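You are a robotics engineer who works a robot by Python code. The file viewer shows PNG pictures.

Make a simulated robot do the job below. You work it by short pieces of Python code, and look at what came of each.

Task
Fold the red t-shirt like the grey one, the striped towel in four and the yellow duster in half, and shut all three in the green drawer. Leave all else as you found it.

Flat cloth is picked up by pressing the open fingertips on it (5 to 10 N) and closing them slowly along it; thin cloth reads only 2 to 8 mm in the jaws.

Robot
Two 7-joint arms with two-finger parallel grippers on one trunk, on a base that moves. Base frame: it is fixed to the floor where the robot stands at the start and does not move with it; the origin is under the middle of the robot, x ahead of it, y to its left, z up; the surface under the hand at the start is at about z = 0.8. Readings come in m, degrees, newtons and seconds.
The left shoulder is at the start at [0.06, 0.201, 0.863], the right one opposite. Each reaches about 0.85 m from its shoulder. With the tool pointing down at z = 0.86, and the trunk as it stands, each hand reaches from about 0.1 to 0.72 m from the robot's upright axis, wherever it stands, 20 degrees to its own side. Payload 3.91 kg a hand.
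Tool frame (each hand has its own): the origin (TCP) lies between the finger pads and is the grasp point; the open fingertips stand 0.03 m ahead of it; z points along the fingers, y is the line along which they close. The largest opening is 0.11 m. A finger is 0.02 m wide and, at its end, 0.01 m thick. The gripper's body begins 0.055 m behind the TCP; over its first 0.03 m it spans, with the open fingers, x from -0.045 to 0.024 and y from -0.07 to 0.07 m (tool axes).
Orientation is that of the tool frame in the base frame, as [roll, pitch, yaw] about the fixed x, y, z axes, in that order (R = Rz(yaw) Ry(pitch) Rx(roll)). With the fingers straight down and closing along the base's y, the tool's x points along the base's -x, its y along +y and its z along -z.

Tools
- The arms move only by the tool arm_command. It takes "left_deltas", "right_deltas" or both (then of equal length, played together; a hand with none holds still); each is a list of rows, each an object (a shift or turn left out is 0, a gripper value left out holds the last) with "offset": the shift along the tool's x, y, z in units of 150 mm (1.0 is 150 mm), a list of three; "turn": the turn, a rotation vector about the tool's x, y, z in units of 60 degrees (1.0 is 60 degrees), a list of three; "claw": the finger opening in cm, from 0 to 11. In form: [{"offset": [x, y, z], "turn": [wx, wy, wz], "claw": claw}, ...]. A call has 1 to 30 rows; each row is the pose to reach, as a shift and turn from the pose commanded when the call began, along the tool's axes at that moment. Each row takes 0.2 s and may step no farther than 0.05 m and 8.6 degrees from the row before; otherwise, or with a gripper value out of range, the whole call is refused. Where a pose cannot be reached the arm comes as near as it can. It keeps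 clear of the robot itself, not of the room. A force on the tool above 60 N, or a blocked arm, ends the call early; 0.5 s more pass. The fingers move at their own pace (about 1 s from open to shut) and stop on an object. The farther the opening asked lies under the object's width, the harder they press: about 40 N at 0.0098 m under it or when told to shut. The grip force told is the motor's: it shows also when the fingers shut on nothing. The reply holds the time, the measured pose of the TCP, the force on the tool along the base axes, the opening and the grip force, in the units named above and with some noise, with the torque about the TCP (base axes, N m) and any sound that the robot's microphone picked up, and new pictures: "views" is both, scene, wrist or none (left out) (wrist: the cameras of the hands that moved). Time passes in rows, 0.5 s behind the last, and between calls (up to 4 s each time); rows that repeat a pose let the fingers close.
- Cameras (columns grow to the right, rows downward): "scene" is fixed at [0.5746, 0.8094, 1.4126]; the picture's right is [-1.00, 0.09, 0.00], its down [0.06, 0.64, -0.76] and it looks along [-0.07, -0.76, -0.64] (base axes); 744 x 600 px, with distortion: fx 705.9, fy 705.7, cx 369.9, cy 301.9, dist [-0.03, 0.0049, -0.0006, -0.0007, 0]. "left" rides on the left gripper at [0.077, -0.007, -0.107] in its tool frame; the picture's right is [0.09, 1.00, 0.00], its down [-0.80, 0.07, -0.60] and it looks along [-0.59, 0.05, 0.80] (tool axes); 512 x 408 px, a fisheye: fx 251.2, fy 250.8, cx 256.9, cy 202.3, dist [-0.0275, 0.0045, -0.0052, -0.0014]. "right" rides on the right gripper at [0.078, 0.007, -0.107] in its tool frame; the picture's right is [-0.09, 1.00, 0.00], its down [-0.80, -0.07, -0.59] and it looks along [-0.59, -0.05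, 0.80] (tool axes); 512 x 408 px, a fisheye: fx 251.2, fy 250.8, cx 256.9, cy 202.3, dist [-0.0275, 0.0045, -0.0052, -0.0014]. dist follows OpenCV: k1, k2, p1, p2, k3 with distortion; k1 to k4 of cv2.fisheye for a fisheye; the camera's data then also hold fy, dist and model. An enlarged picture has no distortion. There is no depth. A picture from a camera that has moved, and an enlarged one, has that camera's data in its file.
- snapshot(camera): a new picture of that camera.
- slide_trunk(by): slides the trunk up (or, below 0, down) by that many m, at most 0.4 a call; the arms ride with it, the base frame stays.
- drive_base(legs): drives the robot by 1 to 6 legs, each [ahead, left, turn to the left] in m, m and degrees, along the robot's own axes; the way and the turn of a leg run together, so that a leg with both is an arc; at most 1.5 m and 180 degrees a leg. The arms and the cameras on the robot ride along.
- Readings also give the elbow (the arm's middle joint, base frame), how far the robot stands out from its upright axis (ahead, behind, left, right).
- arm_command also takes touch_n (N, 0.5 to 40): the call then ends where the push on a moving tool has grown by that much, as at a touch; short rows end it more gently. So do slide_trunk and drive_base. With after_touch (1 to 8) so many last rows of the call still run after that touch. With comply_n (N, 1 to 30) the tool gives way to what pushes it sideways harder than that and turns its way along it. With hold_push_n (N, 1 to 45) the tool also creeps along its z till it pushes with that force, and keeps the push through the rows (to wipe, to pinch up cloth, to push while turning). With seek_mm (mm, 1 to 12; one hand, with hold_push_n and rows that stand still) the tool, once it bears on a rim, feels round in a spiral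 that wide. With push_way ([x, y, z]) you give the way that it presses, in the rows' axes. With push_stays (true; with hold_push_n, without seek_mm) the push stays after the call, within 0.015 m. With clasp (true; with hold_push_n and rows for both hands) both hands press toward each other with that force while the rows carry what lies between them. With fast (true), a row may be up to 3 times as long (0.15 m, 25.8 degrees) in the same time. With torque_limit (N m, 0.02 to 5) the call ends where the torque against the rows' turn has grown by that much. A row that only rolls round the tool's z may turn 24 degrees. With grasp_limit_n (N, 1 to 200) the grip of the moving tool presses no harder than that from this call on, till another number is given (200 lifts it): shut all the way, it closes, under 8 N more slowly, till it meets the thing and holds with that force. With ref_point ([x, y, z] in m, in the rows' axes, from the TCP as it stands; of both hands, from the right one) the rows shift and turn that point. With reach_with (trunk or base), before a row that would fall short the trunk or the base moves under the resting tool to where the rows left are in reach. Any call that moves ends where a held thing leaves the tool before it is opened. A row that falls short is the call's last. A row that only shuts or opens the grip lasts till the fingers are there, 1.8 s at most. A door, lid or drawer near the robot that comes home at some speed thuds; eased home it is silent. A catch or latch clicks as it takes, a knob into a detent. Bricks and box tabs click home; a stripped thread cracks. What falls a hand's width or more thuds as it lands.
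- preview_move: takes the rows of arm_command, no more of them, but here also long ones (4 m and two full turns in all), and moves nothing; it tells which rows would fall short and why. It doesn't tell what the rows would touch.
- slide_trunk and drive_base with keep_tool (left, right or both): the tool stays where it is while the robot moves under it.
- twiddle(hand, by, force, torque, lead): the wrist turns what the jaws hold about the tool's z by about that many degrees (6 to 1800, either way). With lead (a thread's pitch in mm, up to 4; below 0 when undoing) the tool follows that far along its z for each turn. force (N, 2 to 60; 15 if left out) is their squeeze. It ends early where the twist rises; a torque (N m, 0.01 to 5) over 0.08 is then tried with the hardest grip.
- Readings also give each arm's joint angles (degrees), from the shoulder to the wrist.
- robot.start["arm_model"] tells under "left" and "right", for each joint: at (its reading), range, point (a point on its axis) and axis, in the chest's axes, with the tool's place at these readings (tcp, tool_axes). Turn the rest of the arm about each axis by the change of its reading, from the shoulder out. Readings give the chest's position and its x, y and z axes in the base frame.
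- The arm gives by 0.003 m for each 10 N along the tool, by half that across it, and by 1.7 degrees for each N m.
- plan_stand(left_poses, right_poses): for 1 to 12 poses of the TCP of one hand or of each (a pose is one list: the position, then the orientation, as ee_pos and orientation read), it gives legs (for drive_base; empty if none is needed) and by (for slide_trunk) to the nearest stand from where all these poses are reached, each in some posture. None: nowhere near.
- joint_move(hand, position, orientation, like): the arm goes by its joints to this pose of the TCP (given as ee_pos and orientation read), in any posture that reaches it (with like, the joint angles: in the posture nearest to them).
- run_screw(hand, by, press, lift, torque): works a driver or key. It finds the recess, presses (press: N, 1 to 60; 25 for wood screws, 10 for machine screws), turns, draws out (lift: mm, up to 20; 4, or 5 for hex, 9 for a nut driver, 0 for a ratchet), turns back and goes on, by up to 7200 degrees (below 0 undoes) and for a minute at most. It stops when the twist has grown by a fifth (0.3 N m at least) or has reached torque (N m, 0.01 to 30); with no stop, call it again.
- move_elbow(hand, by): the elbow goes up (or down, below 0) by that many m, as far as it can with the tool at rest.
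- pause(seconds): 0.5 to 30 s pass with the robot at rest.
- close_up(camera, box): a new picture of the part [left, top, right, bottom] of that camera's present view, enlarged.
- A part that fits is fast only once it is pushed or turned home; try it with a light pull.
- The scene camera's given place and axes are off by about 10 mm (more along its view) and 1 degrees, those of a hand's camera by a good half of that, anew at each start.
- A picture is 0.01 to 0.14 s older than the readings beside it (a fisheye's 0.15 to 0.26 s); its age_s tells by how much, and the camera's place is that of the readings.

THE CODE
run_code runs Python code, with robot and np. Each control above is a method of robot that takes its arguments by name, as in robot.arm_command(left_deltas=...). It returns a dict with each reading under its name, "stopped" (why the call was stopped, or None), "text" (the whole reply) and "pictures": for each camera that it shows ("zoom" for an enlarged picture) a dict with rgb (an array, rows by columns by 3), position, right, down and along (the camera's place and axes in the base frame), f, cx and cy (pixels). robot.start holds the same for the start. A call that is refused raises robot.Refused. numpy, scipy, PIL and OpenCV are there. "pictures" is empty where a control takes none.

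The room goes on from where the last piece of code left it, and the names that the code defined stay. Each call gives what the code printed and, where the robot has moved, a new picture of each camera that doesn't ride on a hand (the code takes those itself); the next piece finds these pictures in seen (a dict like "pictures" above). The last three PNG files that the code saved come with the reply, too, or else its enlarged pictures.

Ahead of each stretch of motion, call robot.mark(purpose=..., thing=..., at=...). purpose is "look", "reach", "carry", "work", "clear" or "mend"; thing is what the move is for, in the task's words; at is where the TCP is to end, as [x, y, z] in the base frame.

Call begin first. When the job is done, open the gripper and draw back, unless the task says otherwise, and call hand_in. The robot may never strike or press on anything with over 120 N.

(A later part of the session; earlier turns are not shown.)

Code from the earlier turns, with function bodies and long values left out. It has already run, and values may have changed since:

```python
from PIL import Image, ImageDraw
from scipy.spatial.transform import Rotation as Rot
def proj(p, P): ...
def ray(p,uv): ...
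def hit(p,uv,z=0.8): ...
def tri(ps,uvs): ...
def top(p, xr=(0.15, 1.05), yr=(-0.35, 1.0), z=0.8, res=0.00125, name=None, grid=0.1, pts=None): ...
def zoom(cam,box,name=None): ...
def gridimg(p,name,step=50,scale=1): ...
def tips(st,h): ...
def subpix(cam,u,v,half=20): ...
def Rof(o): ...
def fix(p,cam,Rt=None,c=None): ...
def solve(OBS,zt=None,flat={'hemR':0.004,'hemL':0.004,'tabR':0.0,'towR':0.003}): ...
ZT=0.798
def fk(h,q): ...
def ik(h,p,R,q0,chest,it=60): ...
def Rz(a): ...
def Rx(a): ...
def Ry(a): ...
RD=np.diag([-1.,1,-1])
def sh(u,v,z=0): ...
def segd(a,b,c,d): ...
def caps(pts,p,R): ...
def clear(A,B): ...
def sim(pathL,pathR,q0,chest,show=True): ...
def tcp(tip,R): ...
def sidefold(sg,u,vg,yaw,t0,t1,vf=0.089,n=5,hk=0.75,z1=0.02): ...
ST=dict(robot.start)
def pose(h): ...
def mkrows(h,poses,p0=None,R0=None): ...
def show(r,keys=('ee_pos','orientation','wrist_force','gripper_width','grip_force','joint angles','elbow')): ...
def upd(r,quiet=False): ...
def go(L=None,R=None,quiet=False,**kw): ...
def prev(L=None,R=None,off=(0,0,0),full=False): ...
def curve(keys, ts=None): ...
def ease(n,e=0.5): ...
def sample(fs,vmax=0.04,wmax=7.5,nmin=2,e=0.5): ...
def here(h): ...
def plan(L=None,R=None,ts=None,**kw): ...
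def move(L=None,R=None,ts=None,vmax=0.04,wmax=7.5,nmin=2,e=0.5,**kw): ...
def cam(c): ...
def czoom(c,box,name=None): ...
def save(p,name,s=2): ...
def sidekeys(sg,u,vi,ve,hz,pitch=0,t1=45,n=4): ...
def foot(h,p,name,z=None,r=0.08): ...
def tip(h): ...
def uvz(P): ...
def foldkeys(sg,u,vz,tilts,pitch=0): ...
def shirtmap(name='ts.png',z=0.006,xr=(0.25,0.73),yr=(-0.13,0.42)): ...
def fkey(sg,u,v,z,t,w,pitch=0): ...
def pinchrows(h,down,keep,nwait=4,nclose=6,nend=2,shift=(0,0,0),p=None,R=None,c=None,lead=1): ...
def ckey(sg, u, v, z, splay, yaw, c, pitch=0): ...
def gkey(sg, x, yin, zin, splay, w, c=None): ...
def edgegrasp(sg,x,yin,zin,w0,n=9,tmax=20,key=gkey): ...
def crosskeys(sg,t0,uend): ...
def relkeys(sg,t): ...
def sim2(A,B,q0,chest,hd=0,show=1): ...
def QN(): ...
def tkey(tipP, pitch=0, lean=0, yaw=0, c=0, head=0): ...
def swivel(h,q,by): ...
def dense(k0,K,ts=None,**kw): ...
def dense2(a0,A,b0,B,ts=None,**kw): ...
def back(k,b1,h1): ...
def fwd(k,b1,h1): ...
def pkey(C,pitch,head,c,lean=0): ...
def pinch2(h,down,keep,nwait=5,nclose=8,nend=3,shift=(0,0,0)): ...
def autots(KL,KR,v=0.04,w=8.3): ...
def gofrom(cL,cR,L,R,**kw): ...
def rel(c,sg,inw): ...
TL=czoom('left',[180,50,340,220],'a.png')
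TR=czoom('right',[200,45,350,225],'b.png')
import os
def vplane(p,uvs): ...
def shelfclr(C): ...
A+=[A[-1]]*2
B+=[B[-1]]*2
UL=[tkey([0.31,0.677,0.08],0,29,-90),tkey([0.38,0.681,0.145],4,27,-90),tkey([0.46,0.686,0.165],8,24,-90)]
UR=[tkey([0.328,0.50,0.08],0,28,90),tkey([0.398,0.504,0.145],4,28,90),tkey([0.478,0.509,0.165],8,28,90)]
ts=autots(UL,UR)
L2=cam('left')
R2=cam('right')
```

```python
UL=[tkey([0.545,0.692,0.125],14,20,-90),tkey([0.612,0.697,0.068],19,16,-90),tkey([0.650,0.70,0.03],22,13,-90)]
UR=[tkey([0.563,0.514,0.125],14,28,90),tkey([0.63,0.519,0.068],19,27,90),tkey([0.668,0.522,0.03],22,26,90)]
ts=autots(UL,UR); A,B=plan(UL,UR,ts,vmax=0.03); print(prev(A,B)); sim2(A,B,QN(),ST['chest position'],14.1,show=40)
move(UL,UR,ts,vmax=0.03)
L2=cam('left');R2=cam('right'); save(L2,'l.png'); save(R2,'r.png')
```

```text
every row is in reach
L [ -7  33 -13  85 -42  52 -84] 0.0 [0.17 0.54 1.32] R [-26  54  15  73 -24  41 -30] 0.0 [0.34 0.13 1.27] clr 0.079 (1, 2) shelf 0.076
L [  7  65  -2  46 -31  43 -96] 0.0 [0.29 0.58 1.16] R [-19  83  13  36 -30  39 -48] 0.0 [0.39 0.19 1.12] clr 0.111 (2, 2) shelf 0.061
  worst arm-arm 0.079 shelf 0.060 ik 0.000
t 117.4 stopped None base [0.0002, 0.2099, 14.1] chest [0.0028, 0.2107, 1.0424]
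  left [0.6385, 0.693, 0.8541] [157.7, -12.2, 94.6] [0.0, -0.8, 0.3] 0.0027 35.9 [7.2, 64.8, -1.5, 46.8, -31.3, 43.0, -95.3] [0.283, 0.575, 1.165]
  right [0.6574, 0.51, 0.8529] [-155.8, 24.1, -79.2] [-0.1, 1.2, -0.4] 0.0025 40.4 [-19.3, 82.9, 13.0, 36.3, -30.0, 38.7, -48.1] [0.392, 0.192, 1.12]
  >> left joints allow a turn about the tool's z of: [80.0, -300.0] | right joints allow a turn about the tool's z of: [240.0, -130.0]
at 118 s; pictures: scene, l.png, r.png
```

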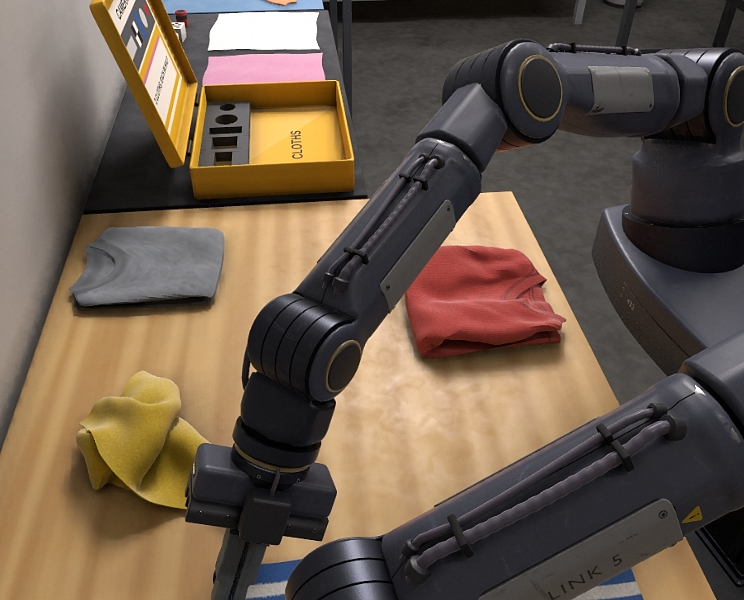

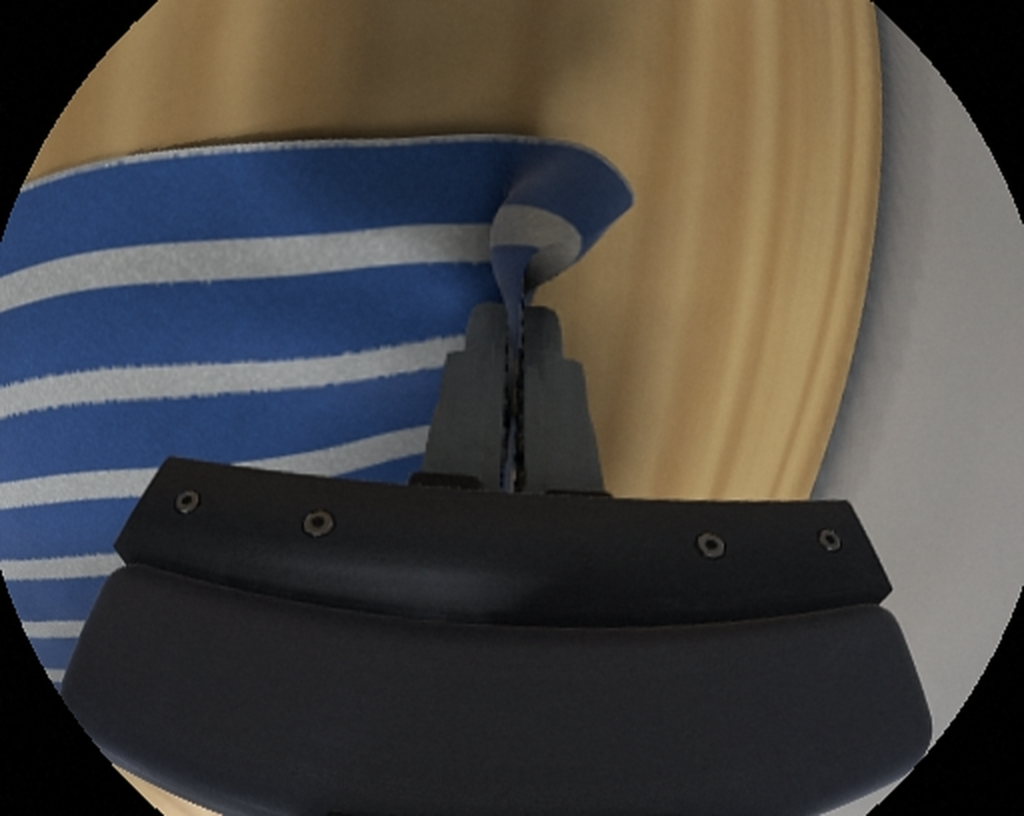

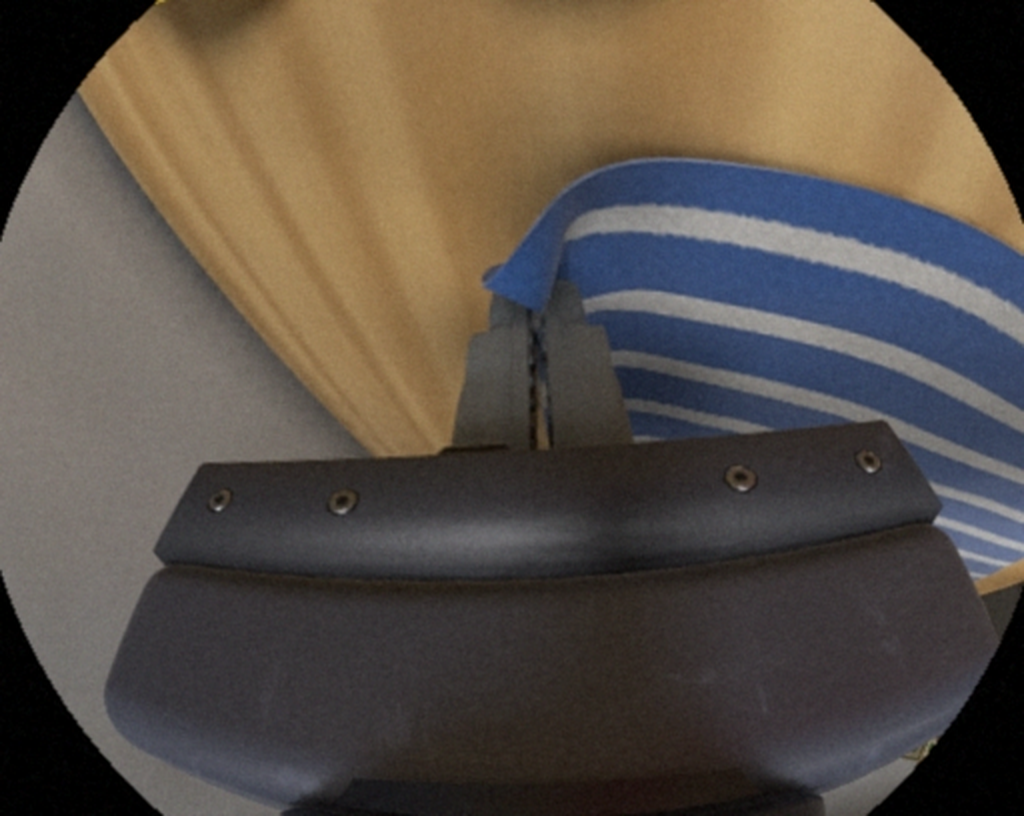

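```python
def openrows(h,w,keep,n=3,d=(0,0,0)):
    p,R=pose(h); return [(p+keep*R[:,1]*w*i/n/2+np.array(d)*i/n,R,w*100*i/n+0.2) for i in range(1,n+1)]
A=openrows('left',0.036,1,d=(0.004,0,0)); B=openrows('right',0.036,-1,d=(0.004,0,0))
print(pose('left')[1][:,1],pose('right')[1][:,1])
KL=[tkey([0.655,0.705,0.085],19,12,-90,3.8),tkey([0.57,0.72,0.11],8,6,-90,3.8),tkey([0.495,0.728,0.085],0,0,-89,3.8)]
KR=[tkey([0.672,0.52,0.085],19,24,90,3.8),tkey([0.59,0.495,0.11],8,14,90,3.8),tkey([0.51,0.478,0.085],0,4,92,3.8)]
A2,B2=dense2(A[-1],KL,B[-1],KR,[0,0.25,0.62,1],vmax=0.035); A=A+[A[-1]]+A2; B=B+[B[-1]]+B2
print(len(A),prev(A,B)); sim2(A,B,QN(),ST['chest position'],14.1,show=40)
robot.mark(purpose='reach',thing='striped towel',at=[0.495,0.73,0.832])
go(A,B,grasp_limit_n=200)
L2=cam('left');R2=cam('right'); save(L2,'l.png'); save(R2,'r.png')
top(L2,xr=(0.2,0.8),yr=(0.38,0.85),z=ZT+0.003,res=0.0008,grid=0.05,name='t1.png'); top(R2,xr=(0.2,0.8),yr=(0.38,0.85),z=ZT+0.003,res=0.0008,grid=0.05,name='t2.png')
def cat(names,out,ax=1):
    Image.fromarray(np.concatenate([np.array(Image.open(n)) for n in names],ax)).save(out)
    for n in names: os.remove(n)
cat(['t1.png','t2.png'],'c.png')
```

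```text
[ 0.92866054 -0.00572937  0.37088648] [-0.92732861 -0.00649504 -0.37419176]
14 every row is in reach
L [  7  67  -1  43 -31  45 -96] 0.0 [0.29 0.57 1.16] R [-19  85  14  33 -30  41 -50] 0.0 [0.4  0.2  1.11] clr 0.11 (2, 2) shelf 0.064
L [  17   51    4   54  -24   71 -110] 0.0 [0.22 0.62 1.22] R [-29  71  12  48 -27  72 -34] 0.0 [0.35 0.2  1.2 ] clr 0.151 (1, 1) shelf 0.0
  worst arm-arm 0.110 shelf 0.000 ik 0.000
t 120.9 stopped None base [0.0002, 0.21, 14.1] chest [0.0024, 0.211, 1.0418]
  left [0.4947, 0.7285, 0.9128] [179.8, 0.4, 91.3] [-0.3, -0.2, 0.0] 0.0378 0.1 [16.6, 50.3, 3.8, 54.6, -23.2, 71.2, -110.4] [0.216, 0.619, 1.219]
  right [0.5103, 0.4766, 0.9126] [180.0, 3.8, -88.3] [-0.1, 0.1, -0.1] 0.0376 0.0 [-28.5, 71.4, 13.3, 47.6, -28.1, 72.4, -32.8] [0.354, 0.2, 1.196]
  >> left joints allow a turn about the tool's z of: [70.0, -310.0] | right joints allow a turn about the tool's z of: [220.0, -150.0]
at 121 s; pictures: scene, l.png, r.png, c.png
```

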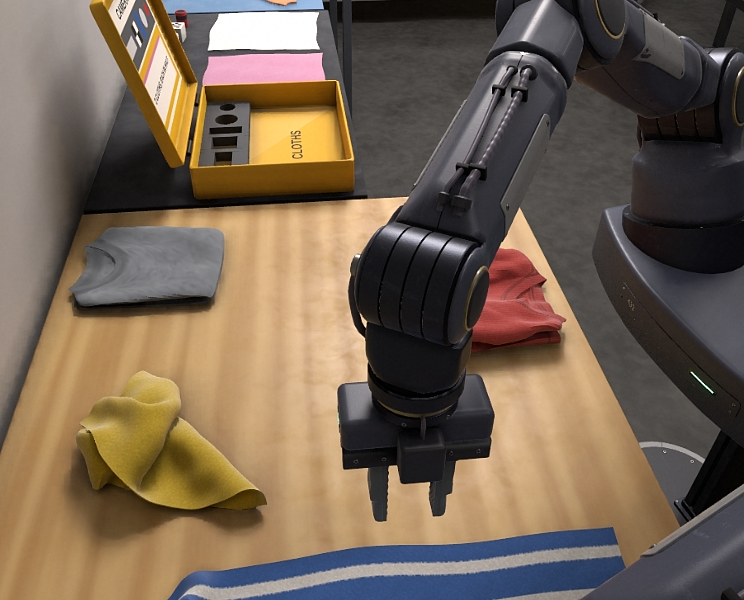

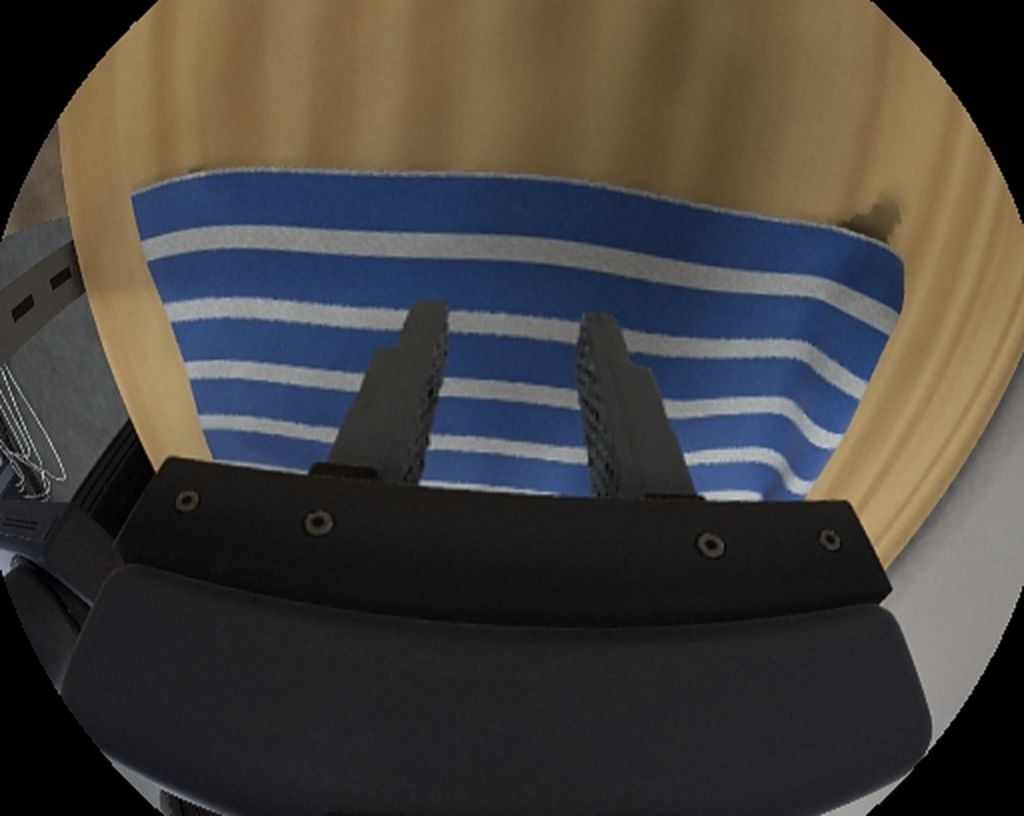

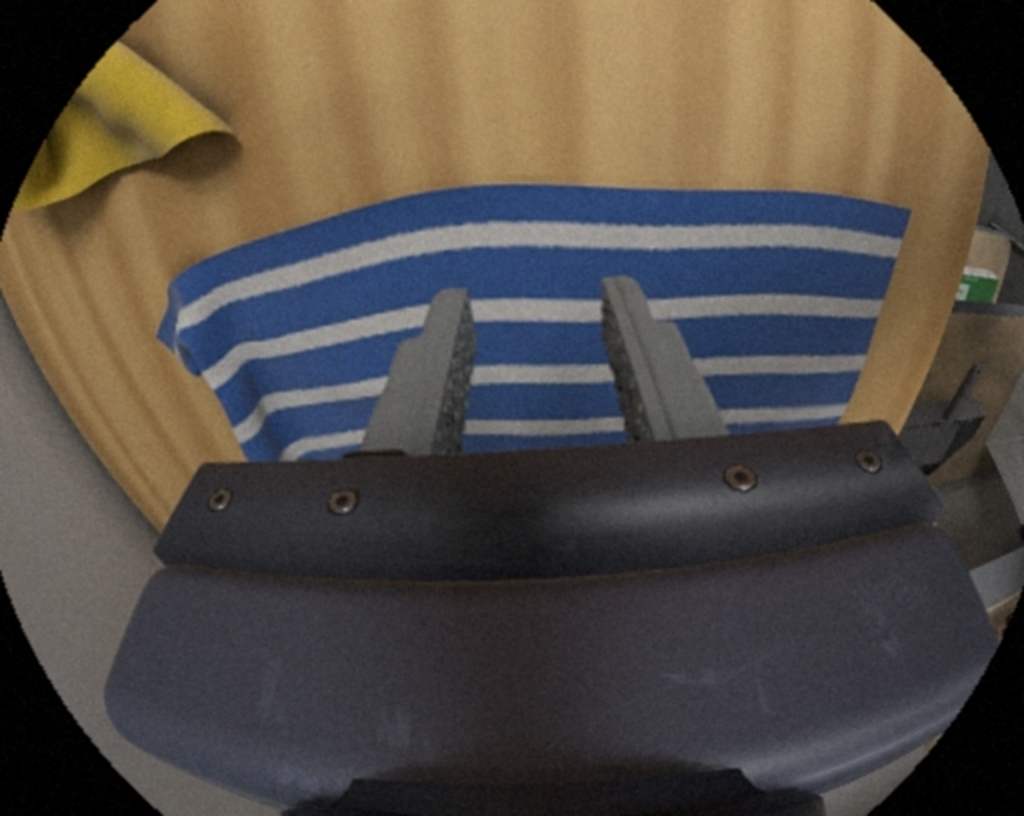

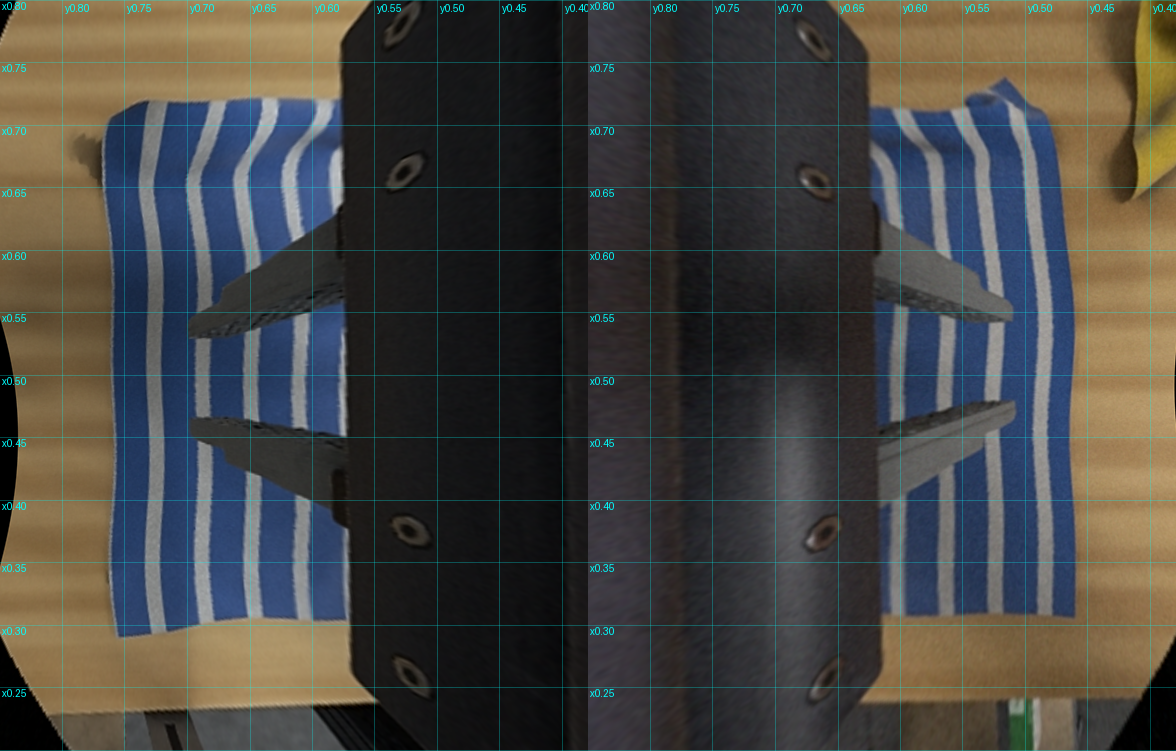

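```python
print(hit(L2,[(65.5,97.5)],ZT+0.003),hit(R2,[(455.5,105)],ZT+0.003))
def mk(C,lean,yaw,c,pitch=0,head=3.5):
    R=Rz(head)@Ry(-pitch)@Rx(lean)@Rz(yaw)@RD
    t=np.array(C)+[0,0,ZT]; 
    if abs(R[2,0])>0.05: t=t+0.01*np.sign(R[2,0])*R[:,0]
    return (tcp(t,R),R,c)
KL=[mk([0.523,0.737,0.012],24,-90,3.8)]; KR=[mk([0.5385,0.484,0.012],8,90,3.8)]
A,B=plan(KL,KR,vmax=0.025); q=sim2(A,B,QN(),ST['chest position'],14.1,show=2)
UL=[mk([0.523,0.725,0.07],26,-90,0),mk([0.51,0.67,0.17],26,-90,0),mk([0.45,0.59,0.245],22,-90,0),mk([0.33,0.548,0.245],16,-90,0)]
UR=[mk([0.5385,0.473,0.07],10,90,0),mk([0.523,0.418,0.17],12,90,0),mk([0.46,0.338,0.245],14,90,0),mk([0.339,0.296,0.245],14,90,0)]
A2,B2=dense2(KL[-1],UL,KR[-1],UR); q=sim2(A2,B2,q,ST['chest position'],14.1,show=2)
```

```text
[[0.2914 0.7556 0.801 ]] [[0.3056 0.4613 0.801 ]]
L [  14   52    1   56  -27   67 -107] 0.0 [0.23 0.61 1.22] R [-28  74  13  46 -28  71 -34] 0.0 [0.36 0.2  1.18] clr 0.138 (1, 1) shelf 0.008
L [  7  57  -8  59 -37  58 -94] 0.0 [0.26 0.58 1.2 ] R [-25  79  14  42 -28  67 -37] 0.0 [0.37 0.21 1.15] clr 0.095 (1, 1) shelf 0.045
L [  5  60 -11  59 -40  56 -89] 0.0 [0.28 0.57 1.19] R [-25  81  14  40 -28  66 -39] 0.0 [0.38 0.21 1.14] clr 0.08 (1, 1) shelf 0.062
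  worst arm-arm 0.080 shelf 0.008 ik 0.000
L [  4  60 -11  59 -40  56 -89] 0.0 [0.27 0.57 1.19] R [-25  81  14  41 -28  66 -39] 0.0 [0.38 0.21 1.14] clr 0.08 (1, 1) shelf 0.063
L [  3  58 -11  60 -41  57 -89] 0.0 [0.27 0.56 1.21] R [-24  78  15  42 -28  67 -39] 0.0 [0.38 0.2  1.15] clr 0.081 (1, 1) shelf 0.065
L [  1  55 -12  61 -41  60 -88] 0.0 [0.26 0.56 1.22] R [-24  74  16  45 -27  68 -39] 0.0 [0.37 0.19 1.17] clr 0.081 (1, 1) shelf 0.07
L [ -3  50 -11  62 -41  65 -88] 0.0 [0.25 0.54 1.25] R [-23  67  17  51 -26  69 -39] 0.0 [0.37 0.16 1.21] clr 0.085 (1, 2) shelf 0.078
L [ -8  44 -11  65 -41  71 -87] 0.0 [0.22 0.53 1.28] R [-21  56  18  59 -25  71 -39] 0.0 [0.36 0.12 1.25] clr 0.09 (1, 2) shelf 0.093
L [-14  36 -10  71 -39  77 -85] 0.0 [0.19 0.51 1.31] R [-18  44  20  70 -22  72 -39] 0.0 [0.33 0.07 1.3 ] clr 0.102 (1, 2) shelf 0.106
L [-18  28  -9  80 -38  79 -81] 0.0 [0.15 0.51 1.34] R [-16  34  22  82 -20  69 -38] 0.0 [0.29 0.03 1.32] clr 0.114 (1, 2) shelf 0.109
L [-20  20  -8  91 -37  77 -78] 0.0 [0.1  0.52 1.35] R [-16  26  23  93 -18  66 -35] 0.0 [ 0.26 -0.    1.34] clr 0.125 (1, 2) shelf 0.104
L [-21  13  -7 100 -36  77 -76] 0.0 [0.06 0.52 1.36] R [-17  19  25 102 -16  63 -31] 0.0 [ 0.23 -0.02  1.35] clr 0.133 (1, 2) shelf 0.097
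L [-21   9  -7 104 -35  76 -76] 0.0 [0.04 0.53 1.36] R [-18  17  26 105 -16  62 -30] 0.0 [ 0.22 -0.03  1.36] clr 0.137 (1, 2) shelf 0.095
  worst arm-arm 0.080 shelf 0.063 ik 0.000
at 121 s; pictures: none, as the robot has not moved
```

```python
KL=[mk([0.523,0.737,0.012],24,-90,3.8)]; KR=[mk([0.537,0.484,0.012],8,90,3.8)]
move(KL,KR,vmax=0.025,quiet=True) if False else move(KL,KR,vmax=0.025)
go(pinch2('left',0.009,0),pinch2('right',0.009,0),hold_push_n=7)
czoom('left',[150,60,370,220],'a.png'); czoom('right',[160,50,380,210],'b.png'); cat(['a.png','b.png'],'c.png')
```

```text
t 122.2 stopped None base [0.0002, 0.21, 14.1] chest [0.0028, 0.2108, 1.0419]
  left [0.5234, 0.7336, 0.8409] [180.0, -24.1, 93.3] [-0.3, 0.1, 0.2] 0.0378 0.1 [4.4, 59.8, -11.1, 59.3, -40.8, 55.4, -88.5] [0.2721, 0.567, 1.194]
  right [0.5366, 0.49, 0.8413] [-179.8, 8.2, -86.4] [0.5, -0.9, -0.1] 0.0376 0.1 [-24.8, 80.3, 14.0, 42.0, -28.1, 65.0, -38.5] [0.373, 0.21, 1.144]
  >> left joints allow a turn about the tool's z of: [90.0, -300.0] | right joints allow a turn about the tool's z of: [230.0, -140.0]
t 132.4 stopped None base [0.0002, 0.21, 14.1] chest [0.0017, 0.2102, 1.0419]
  left [0.5239, 0.7351, 0.8328] [180.0, -24.1, 93.2] [-1.4, -0.8, 9.0] 0.0032 5.3 [5.0, 61.0, -11.0, 58.4, -40.8, 55.0, -88.7] [0.275, 0.568, 1.187]
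  right [0.5366, 0.4906, 0.8327] [-179.9, 8.5, -86.6] [0.0, 1.2, 6.0] 0.0021 39.4 [-24.6, 81.4, 13.9, 41.4, -27.9, 64.3, -38.7] [0.374, 0.212, 1.137]
  >> left joints allow a turn about the tool's z of: [90.0, -300.0] | right joints allow a turn about the tool's z of: [230.0, -140.0]
at 132 s; pictures: scene, c.png
```

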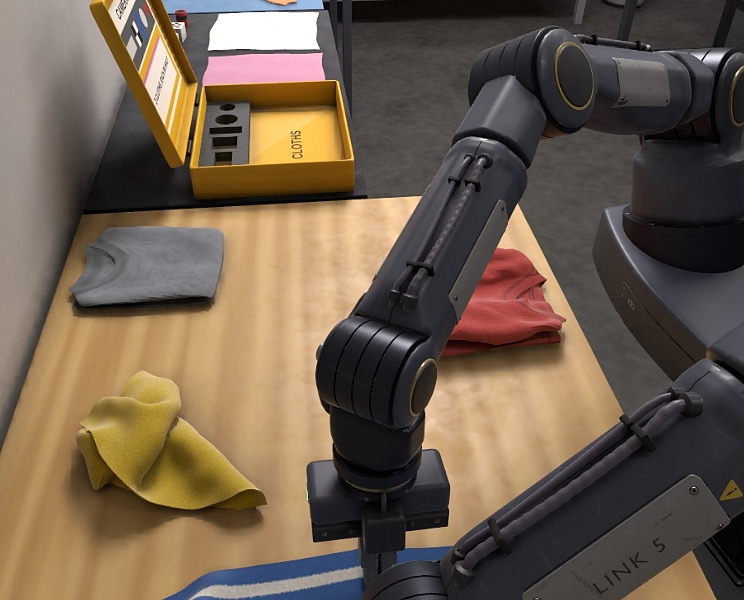

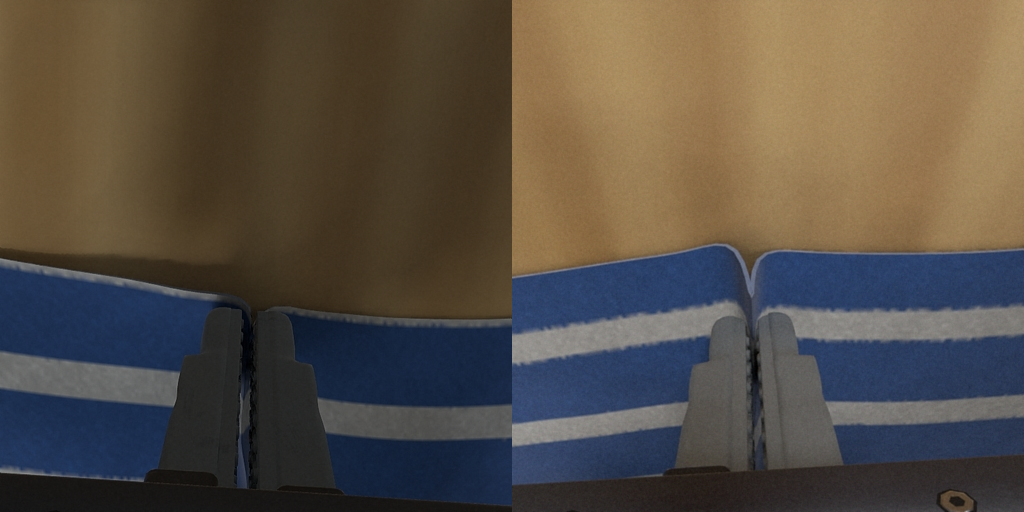

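```python
pL,RL=pose('left'); pR,RR=pose('right'); print(tip('left'),tip('right'))
D=[(0,-0.004,0.06),(-0.01,-0.04,0.165),(-0.075,-0.125,0.24),(-0.215,-0.19,0.242)]
UL=[(pL+np.array(d),RL,0) for d in D]; UR=[(pR+np.array(d),RR,0) for d in D]
ts=autots(UL,UR); A,B=plan(UL,UR,ts,vmax=0.032,e=0.7); print(len(A),prev(A,B)); sim2(A,B,QN(),ST['chest position'],14.1,show=5);
```

```text
[0.52321619 0.74733081 0.80541497] [0.53638929 0.49502958 0.80302957]
22 every row is in reach
L [  5  61 -11  58 -41  56 -89] 0.0 [0.27 0.57 1.19] R [-25  81  14  41 -28  65 -39] 0.0 [0.37 0.21 1.14] clr 0.081 (1, 1) shelf 0.062
L [  1  52 -10  58 -39  64 -92] 0.0 [0.25 0.56 1.23] R [-26  73  15  42 -27  73 -39] 0.0 [0.36 0.19 1.19] clr 0.082 (1, 1) shelf 0.064
L [ -9  39  -9  66 -39  75 -90] 0.0 [0.2  0.53 1.3 ] R [-25  54  17  57 -25  78 -37] 0.0 [0.34 0.13 1.27] clr 0.087 (1, 1) shelf 0.091
L [-19  22  -8  89 -42  77 -77] 0.0 [0.11 0.51 1.35] R [-22  32  19  85 -21  72 -32] 0.0 [0.28 0.04 1.33] clr 0.087 (1, 2) shelf 0.106
L [-25   9  -7 108 -43  78 -69] 0.0 [0.03 0.52 1.36] R [-25  20  22 103 -18  67 -25] 0.0 [ 0.22 -0.01  1.36] clr 0.087 (1, 2) shelf 0.098
L [-25   8  -7 109 -43  79 -68] 0.0 [0.03 0.52 1.36] R [-25  19  22 104 -18  67 -25] 0.0 [ 0.22 -0.01  1.36] clr 0.087 (1, 2) shelf 0.097
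  worst arm-arm 0.081 shelf 0.061 ik 0.000
at 132 s; pictures: scene
```

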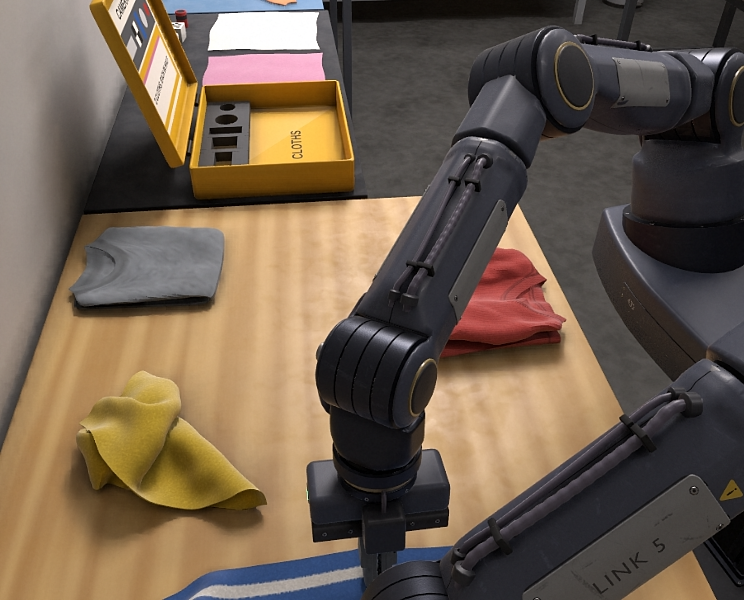

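```python
robot.mark(purpose='work',thing='striped towel',at=UL[-1][0].tolist())
move(UL,UR,ts,vmax=0.032,e=0.7,grasp_limit_n=35)
L2=cam('left');R2=cam('right'); save(L2,'l.png'); save(R2,'r.png')
```

```text
t 137.3 stopped None base [0.0002, 0.21, 14.1] chest [0.0011, 0.2096, 1.0418]
  left [0.3096, 0.5438, 1.0711] [-179.9, -24.1, 93.1] [0.3, 0.0, 0.5] 0.0023 39.5 [-24.5, 7.8, -5.7, 109.5, -43.0, 78.4, -67.9] [0.026, 0.523, 1.363]
  right [0.3223, 0.3009, 1.071] [-179.9, 7.9, -86.5] [0.3, 0.1, -0.9] 0.0021 40.0 [-26.3, 18.9, 20.9, 104.2, -17.6, 67.0, -24.9] [0.218, -0.01, 1.359]
  >> left joints allow a turn about the tool's z of: [100.0, -240.0] | right joints allow a turn about the tool's z of: [210.0, -190.0]
at 138 s; pictures: scene, l.png, r.png
```

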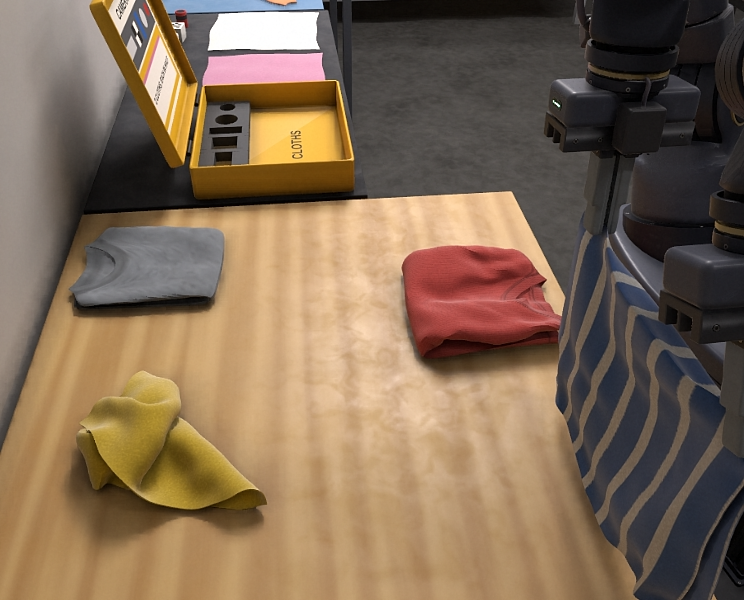

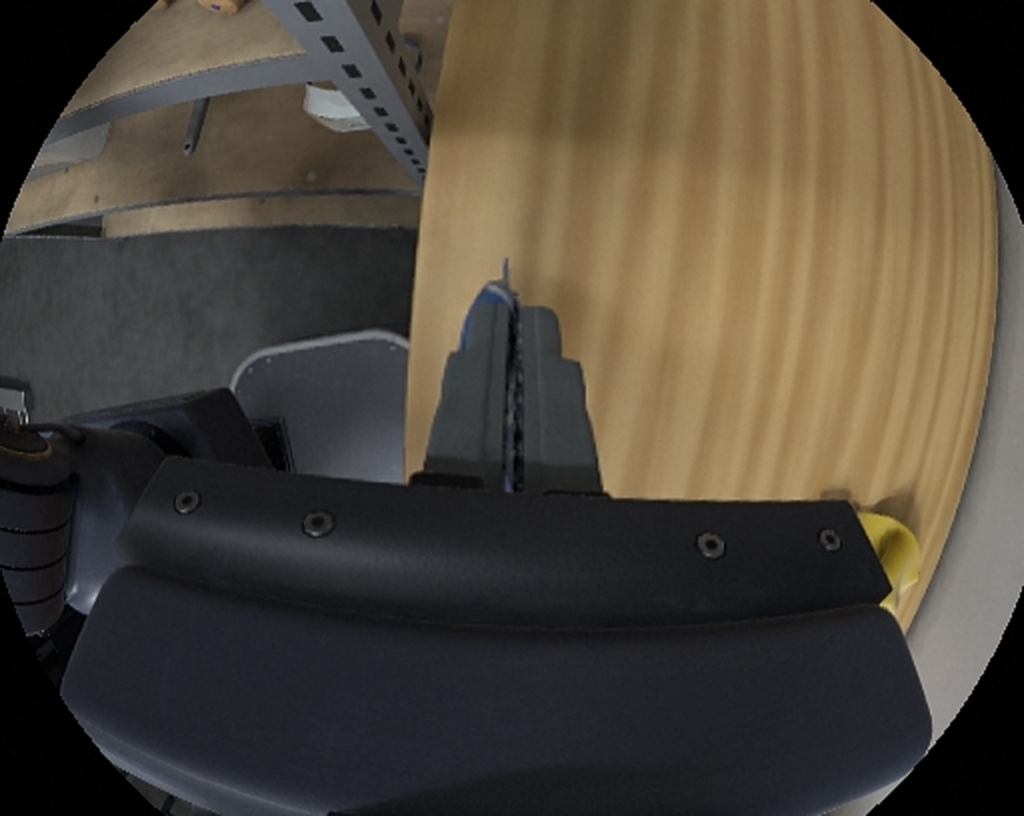

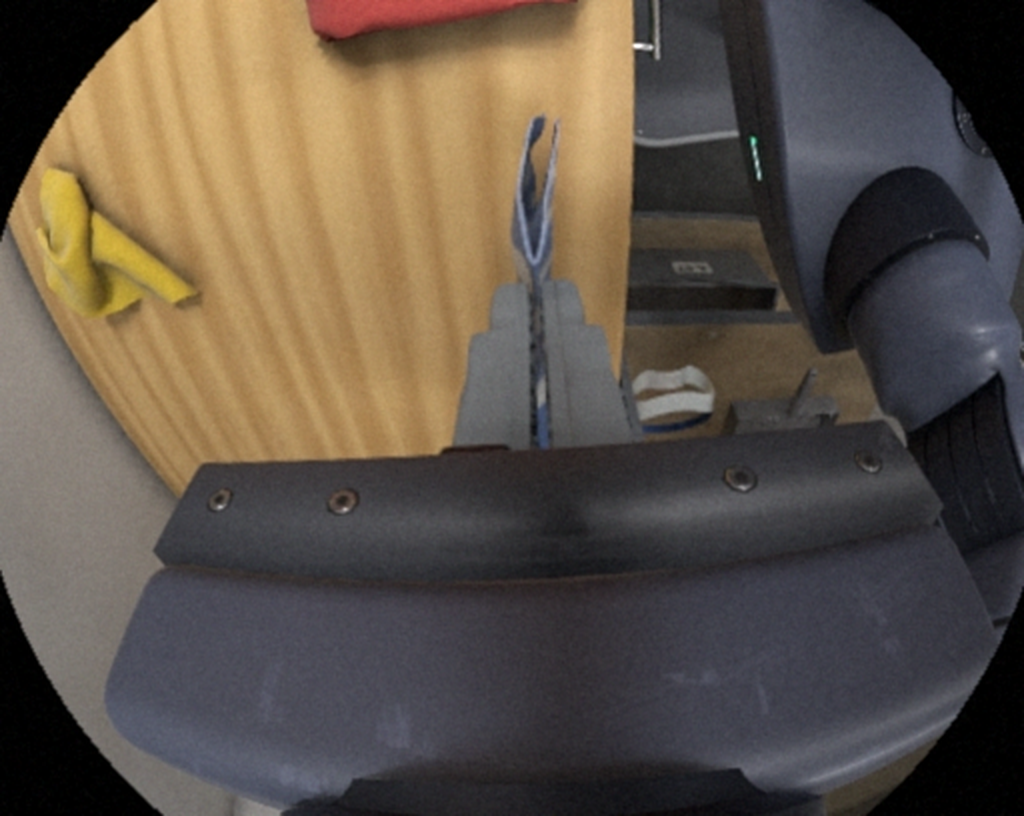

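```python
S=cam('scene'); a=czoom('scene',[520,340,744,600],'a.png')
print(tri([S,R2],[(556,403),(270.5,58.5)]), tip('left'),tip('right'))
```

```text
(array([0.3119, 0.2977, 0.7959]), [0.0021, 0.0021]) [0.30888526 0.55602914 1.04371502] [0.32210054 0.30501884 1.04128476]
at 139 s; pictures: a.png
```

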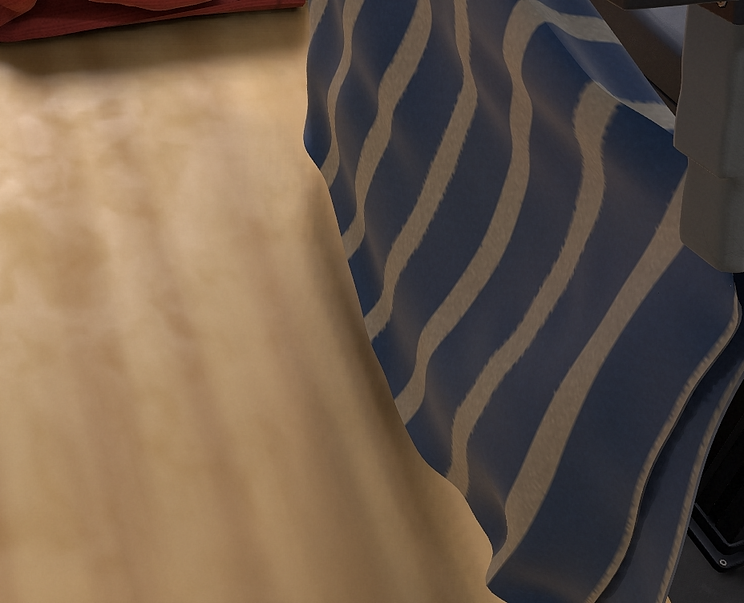

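```python
tL,tR=tip('left'),tip('right'); RL,RR=pose('left')[1],pose('right')[1]
def lay(t,R,prof,way=(1,0,0),z0=None):
    way=np.array(way,float); ax=np.cross([0,0,1],way); out=[]
    for d,z,a in prof:
        Rn=Rot.from_rotvec(ax*np.radians(a)).as_matrix()@R
        out.append((tcp(np.array([t[0],t[1],ZT+z])+way*d,Rn),Rn,0))
    return out
prof=[(0.004,0.224,0),(0.04,0.203,2),(0.085,0.175,5),(0.14,0.125,10),(0.19,0.065,16),(0.225,0.018,21)]
w=Rz(3)@[1,0,0]
UL=lay(tL,RL,prof,w); UR=lay(tR,RR,prof,w)
ts=autots(UL,UR); A,B=plan(UL,UR,ts,vmax=0.022,e=0.3); print(len(A),prev(A,B)); sim2(A,B,QN(),ST['chest position'],14.1,show=50)
robot.mark(purpose='work',thing='striped towel',at=UL[-1][0].tolist())
move(UL,UR,ts,vmax=0.022,e=0.3)
L2=cam('left');R2=cam('right'); save(L2,'l.png'); save(R2,'r.png')
```

```text
18 every row is in reach
L [-24   9  -6 111 -44  76 -67] 0.0 [0.03 0.52 1.36] R [-26  20  20 105 -18  65 -25] 0.0 [ 0.22 -0.01  1.36] clr 0.084 (1, 2) shelf 0.099
L [-10  76  -7  41 -37  89 -87] 0.0 [0.33 0.47 1.14] R [ -5  71  14  52 -17  79 -56] 0.0 [0.42 0.1  1.16] clr 0.084 (1, 2) shelf 0.16
  worst arm-arm 0.083 shelf 0.099 ik 0.000
t 143.7 stopped None base [0.0002, 0.21, 14.1] chest [0.0031, 0.2098, 1.0418]
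  left [0.5436, 0.5566, 0.8421] [-157.1, -22.4, 84.3] [0.0, -0.4, 0.7] 0.0023 40.3 [-9.6, 75.0, -6.3, 42.1, -37.8, 89.0, -86.0] [0.326, 0.477, 1.143]
  right [0.5574, 0.3149, 0.8449] [159.1, 8.0, -89.2] [0.4, -0.3, -0.2] 0.0021 40.0 [-5.5, 70.2, 14.3, 52.8, -16.5, 78.3, -55.9] [0.417, 0.095, 1.16]
  >> left joints allow a turn about the tool's z of: [90.0, -280.0] | right joints allow a turn about the tool's z of: [250.0, -130.0]
at 144 s; pictures: scene, l.png, r.png
```

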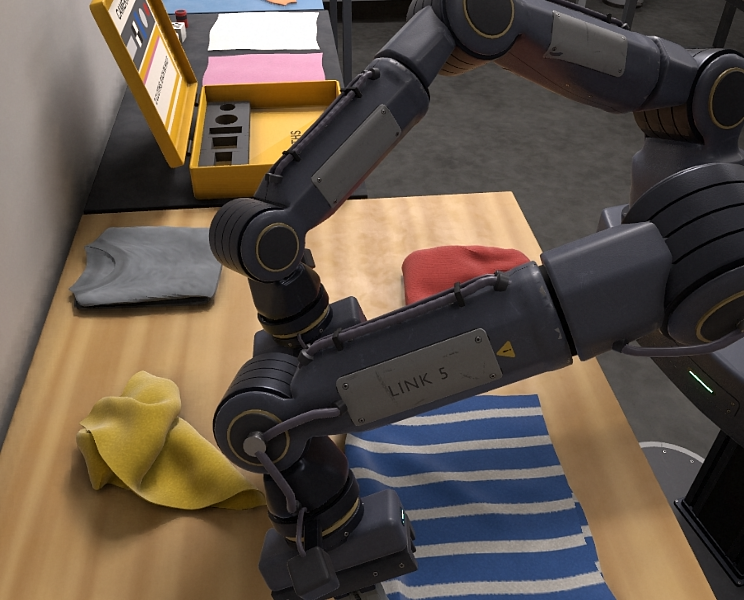

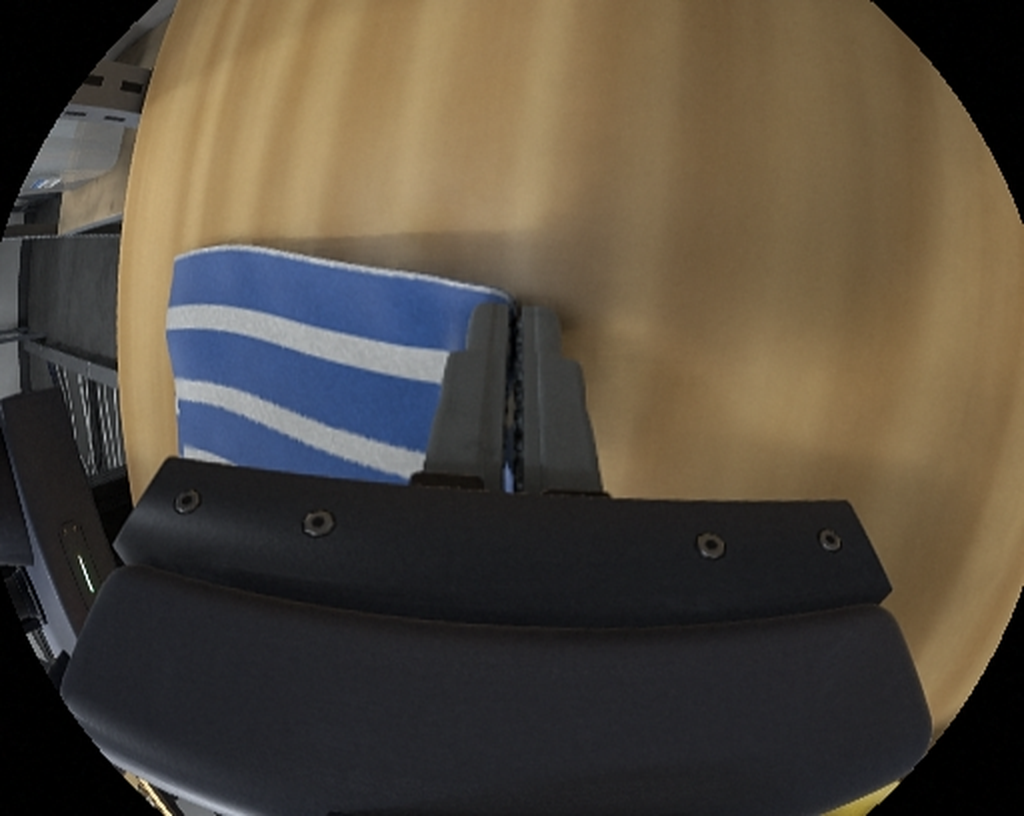

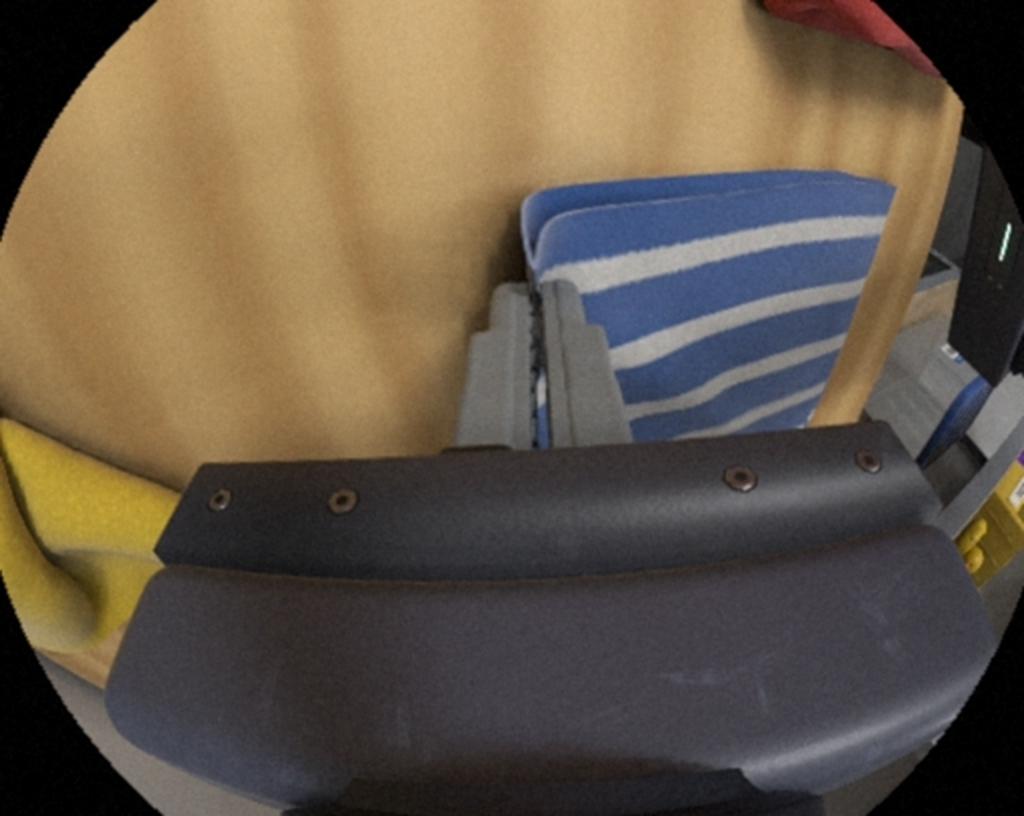

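```python
print(pose('left')[1][:,1],pose('right')[1][:,1])
A=openrows('left',0.028,-1,d=(0.003,0,0)); B=openrows('right',0.028,1,d=(0.003,0,0))
KL=[tkey([0.56,0.565,0.065],-17,20,-84,3.2),tkey([0.46,0.52,0.11],-4,6,-45,3.8),tkey([0.35,0.435,0.085],0,0,3,4.0)]
KR=[tkey([0.575,0.318,0.065],-17,8,96,3.2),tkey([0.565,0.36,0.11],-6,8,138,3.8),tkey([0.535,0.425,0.085],0,4,183,4.0)]
A2,B2=dense2(A[-1],KL,B[-1],KR,[0,0.17,0.57,1],vmax=0.035,wmax=8.3,e=0.2); A=A+[A[-1]]+A2; B=B+[B[-1]]+B2
print(len(A),prev(A,B)); sim2(A,B,QN(),ST['chest position'],14.1,show=3);
```

```text
[ 0.93135816  0.05605853 -0.359763  ] [-0.93342021 -0.06268703  0.35326625]
20 every row is in reach
L [-10  75  -6  43 -38  89 -86] 0.0 [0.33 0.48 1.15] R [ -6  70  14  54 -16  78 -56] 0.0 [0.42 0.09 1.16] clr 0.084 (1, 2) shelf 0.158
L [-10  73  -6  46 -38  88 -85] 0.0 [0.32 0.48 1.16] R [ -6  69  14  56 -16  77 -55] 0.0 [0.42 0.09 1.17] clr 0.084 (1, 2) shelf 0.156
L [-10  73  -5  36 -36  91 -86] 0.0 [0.32 0.48 1.16] R [ -7  68  15  48 -18  82 -59] 0.0 [0.41 0.09 1.17] clr 0.096 (1, 2) shelf 0.156
L [-10  58  -4  57 -30  81 -63] 0.0 [0.28 0.5  1.23] R [ -9  64  18  52 -23  80 -74] 0.0 [0.4  0.09 1.2 ] clr 0.098 (1, 1) shelf 0.127
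L [-13  41  -6  84 -25  64 -39] 0.0 [0.21 0.51 1.3 ] R [-11  62  21  56 -28  74 -90] 0.0 [0.39 0.1  1.21] clr 0.099 (1, 1) shelf 0.108
L [-18  33 -10  99 -21  56 -15] 0.0 [0.17 0.5  1.33] R [ -14   64   23   55  -33   75 -106] 0.0 [0.39 0.12 1.21] clr 0.081 (1, 1) shelf 0.117
L [-25  29 -14 112 -18  46   9] 0.0 [0.15 0.49 1.34] R [ -17   67   25   55  -39   73 -119] 0.0 [0.39 0.14 1.2 ] clr 0.073 (1, 1) shelf 0.131
L [-28  29 -16 116 -18  43  16] 0.0 [0.14 0.48 1.35] R [ -18   68   25   55  -40   72 -123] 0.0 [0.39 0.14 1.19] clr 0.071 (1, 1) shelf 0.137
  worst arm-arm 0.071 shelf 0.108 ik 0.000
at 144 s; pictures: scene
```

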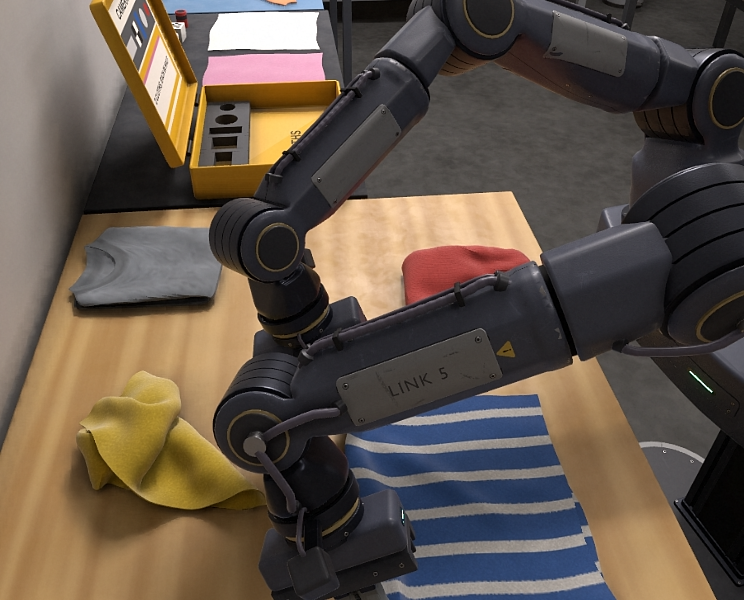

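```python
robot.mark(purpose='reach',thing='striped towel',at=[0.35,0.43,0.833])
go(A,B,grasp_limit_n=200)
L2=cam('left');R2=cam('right'); save(L2,'l.png'); save(R2,'r.png')
top(L2,xr=(0.25,0.65),yr=(0.22,0.64),z=ZT+0.005,res=0.0007,grid=0.05,name='t1.png'); top(R2,xr=(0.25,0.65),yr=(0.22,0.64),z=ZT+0.008,res=0.0007,grid=0.05,name='t2.png')
cat(['t1.png','t2.png'],'c.png')
```

```text
t 148.3 stopped None base [0.0002, 0.21, 14.1] chest [0.0022, 0.21, 1.0418]
  left [0.3496, 0.4361, 0.9123] [179.9, 0.0, -177.0] [0.1, 0.0, 0.5] 0.0401 0.2 [-28.3, 28.6, -16.3, 115.6, -17.7, 42.8, 16.2] [0.14, 0.482, 1.347]
  right [0.5358, 0.4238, 0.9119] [-176.0, 0.2, 2.9] [-0.1, 0.3, -0.7] 0.0401 0.1 [-17.3, 68.0, 25.9, 54.9, -40.4, 72.7, -122.7] [0.387, 0.144, 1.193]
  >> left joints allow a turn about the tool's z of: [230.0, -220.0] | right joints allow a turn about the tool's z of: [330.0, -50.0]
at 148 s; pictures: scene, l.png, r.png, c.png
```

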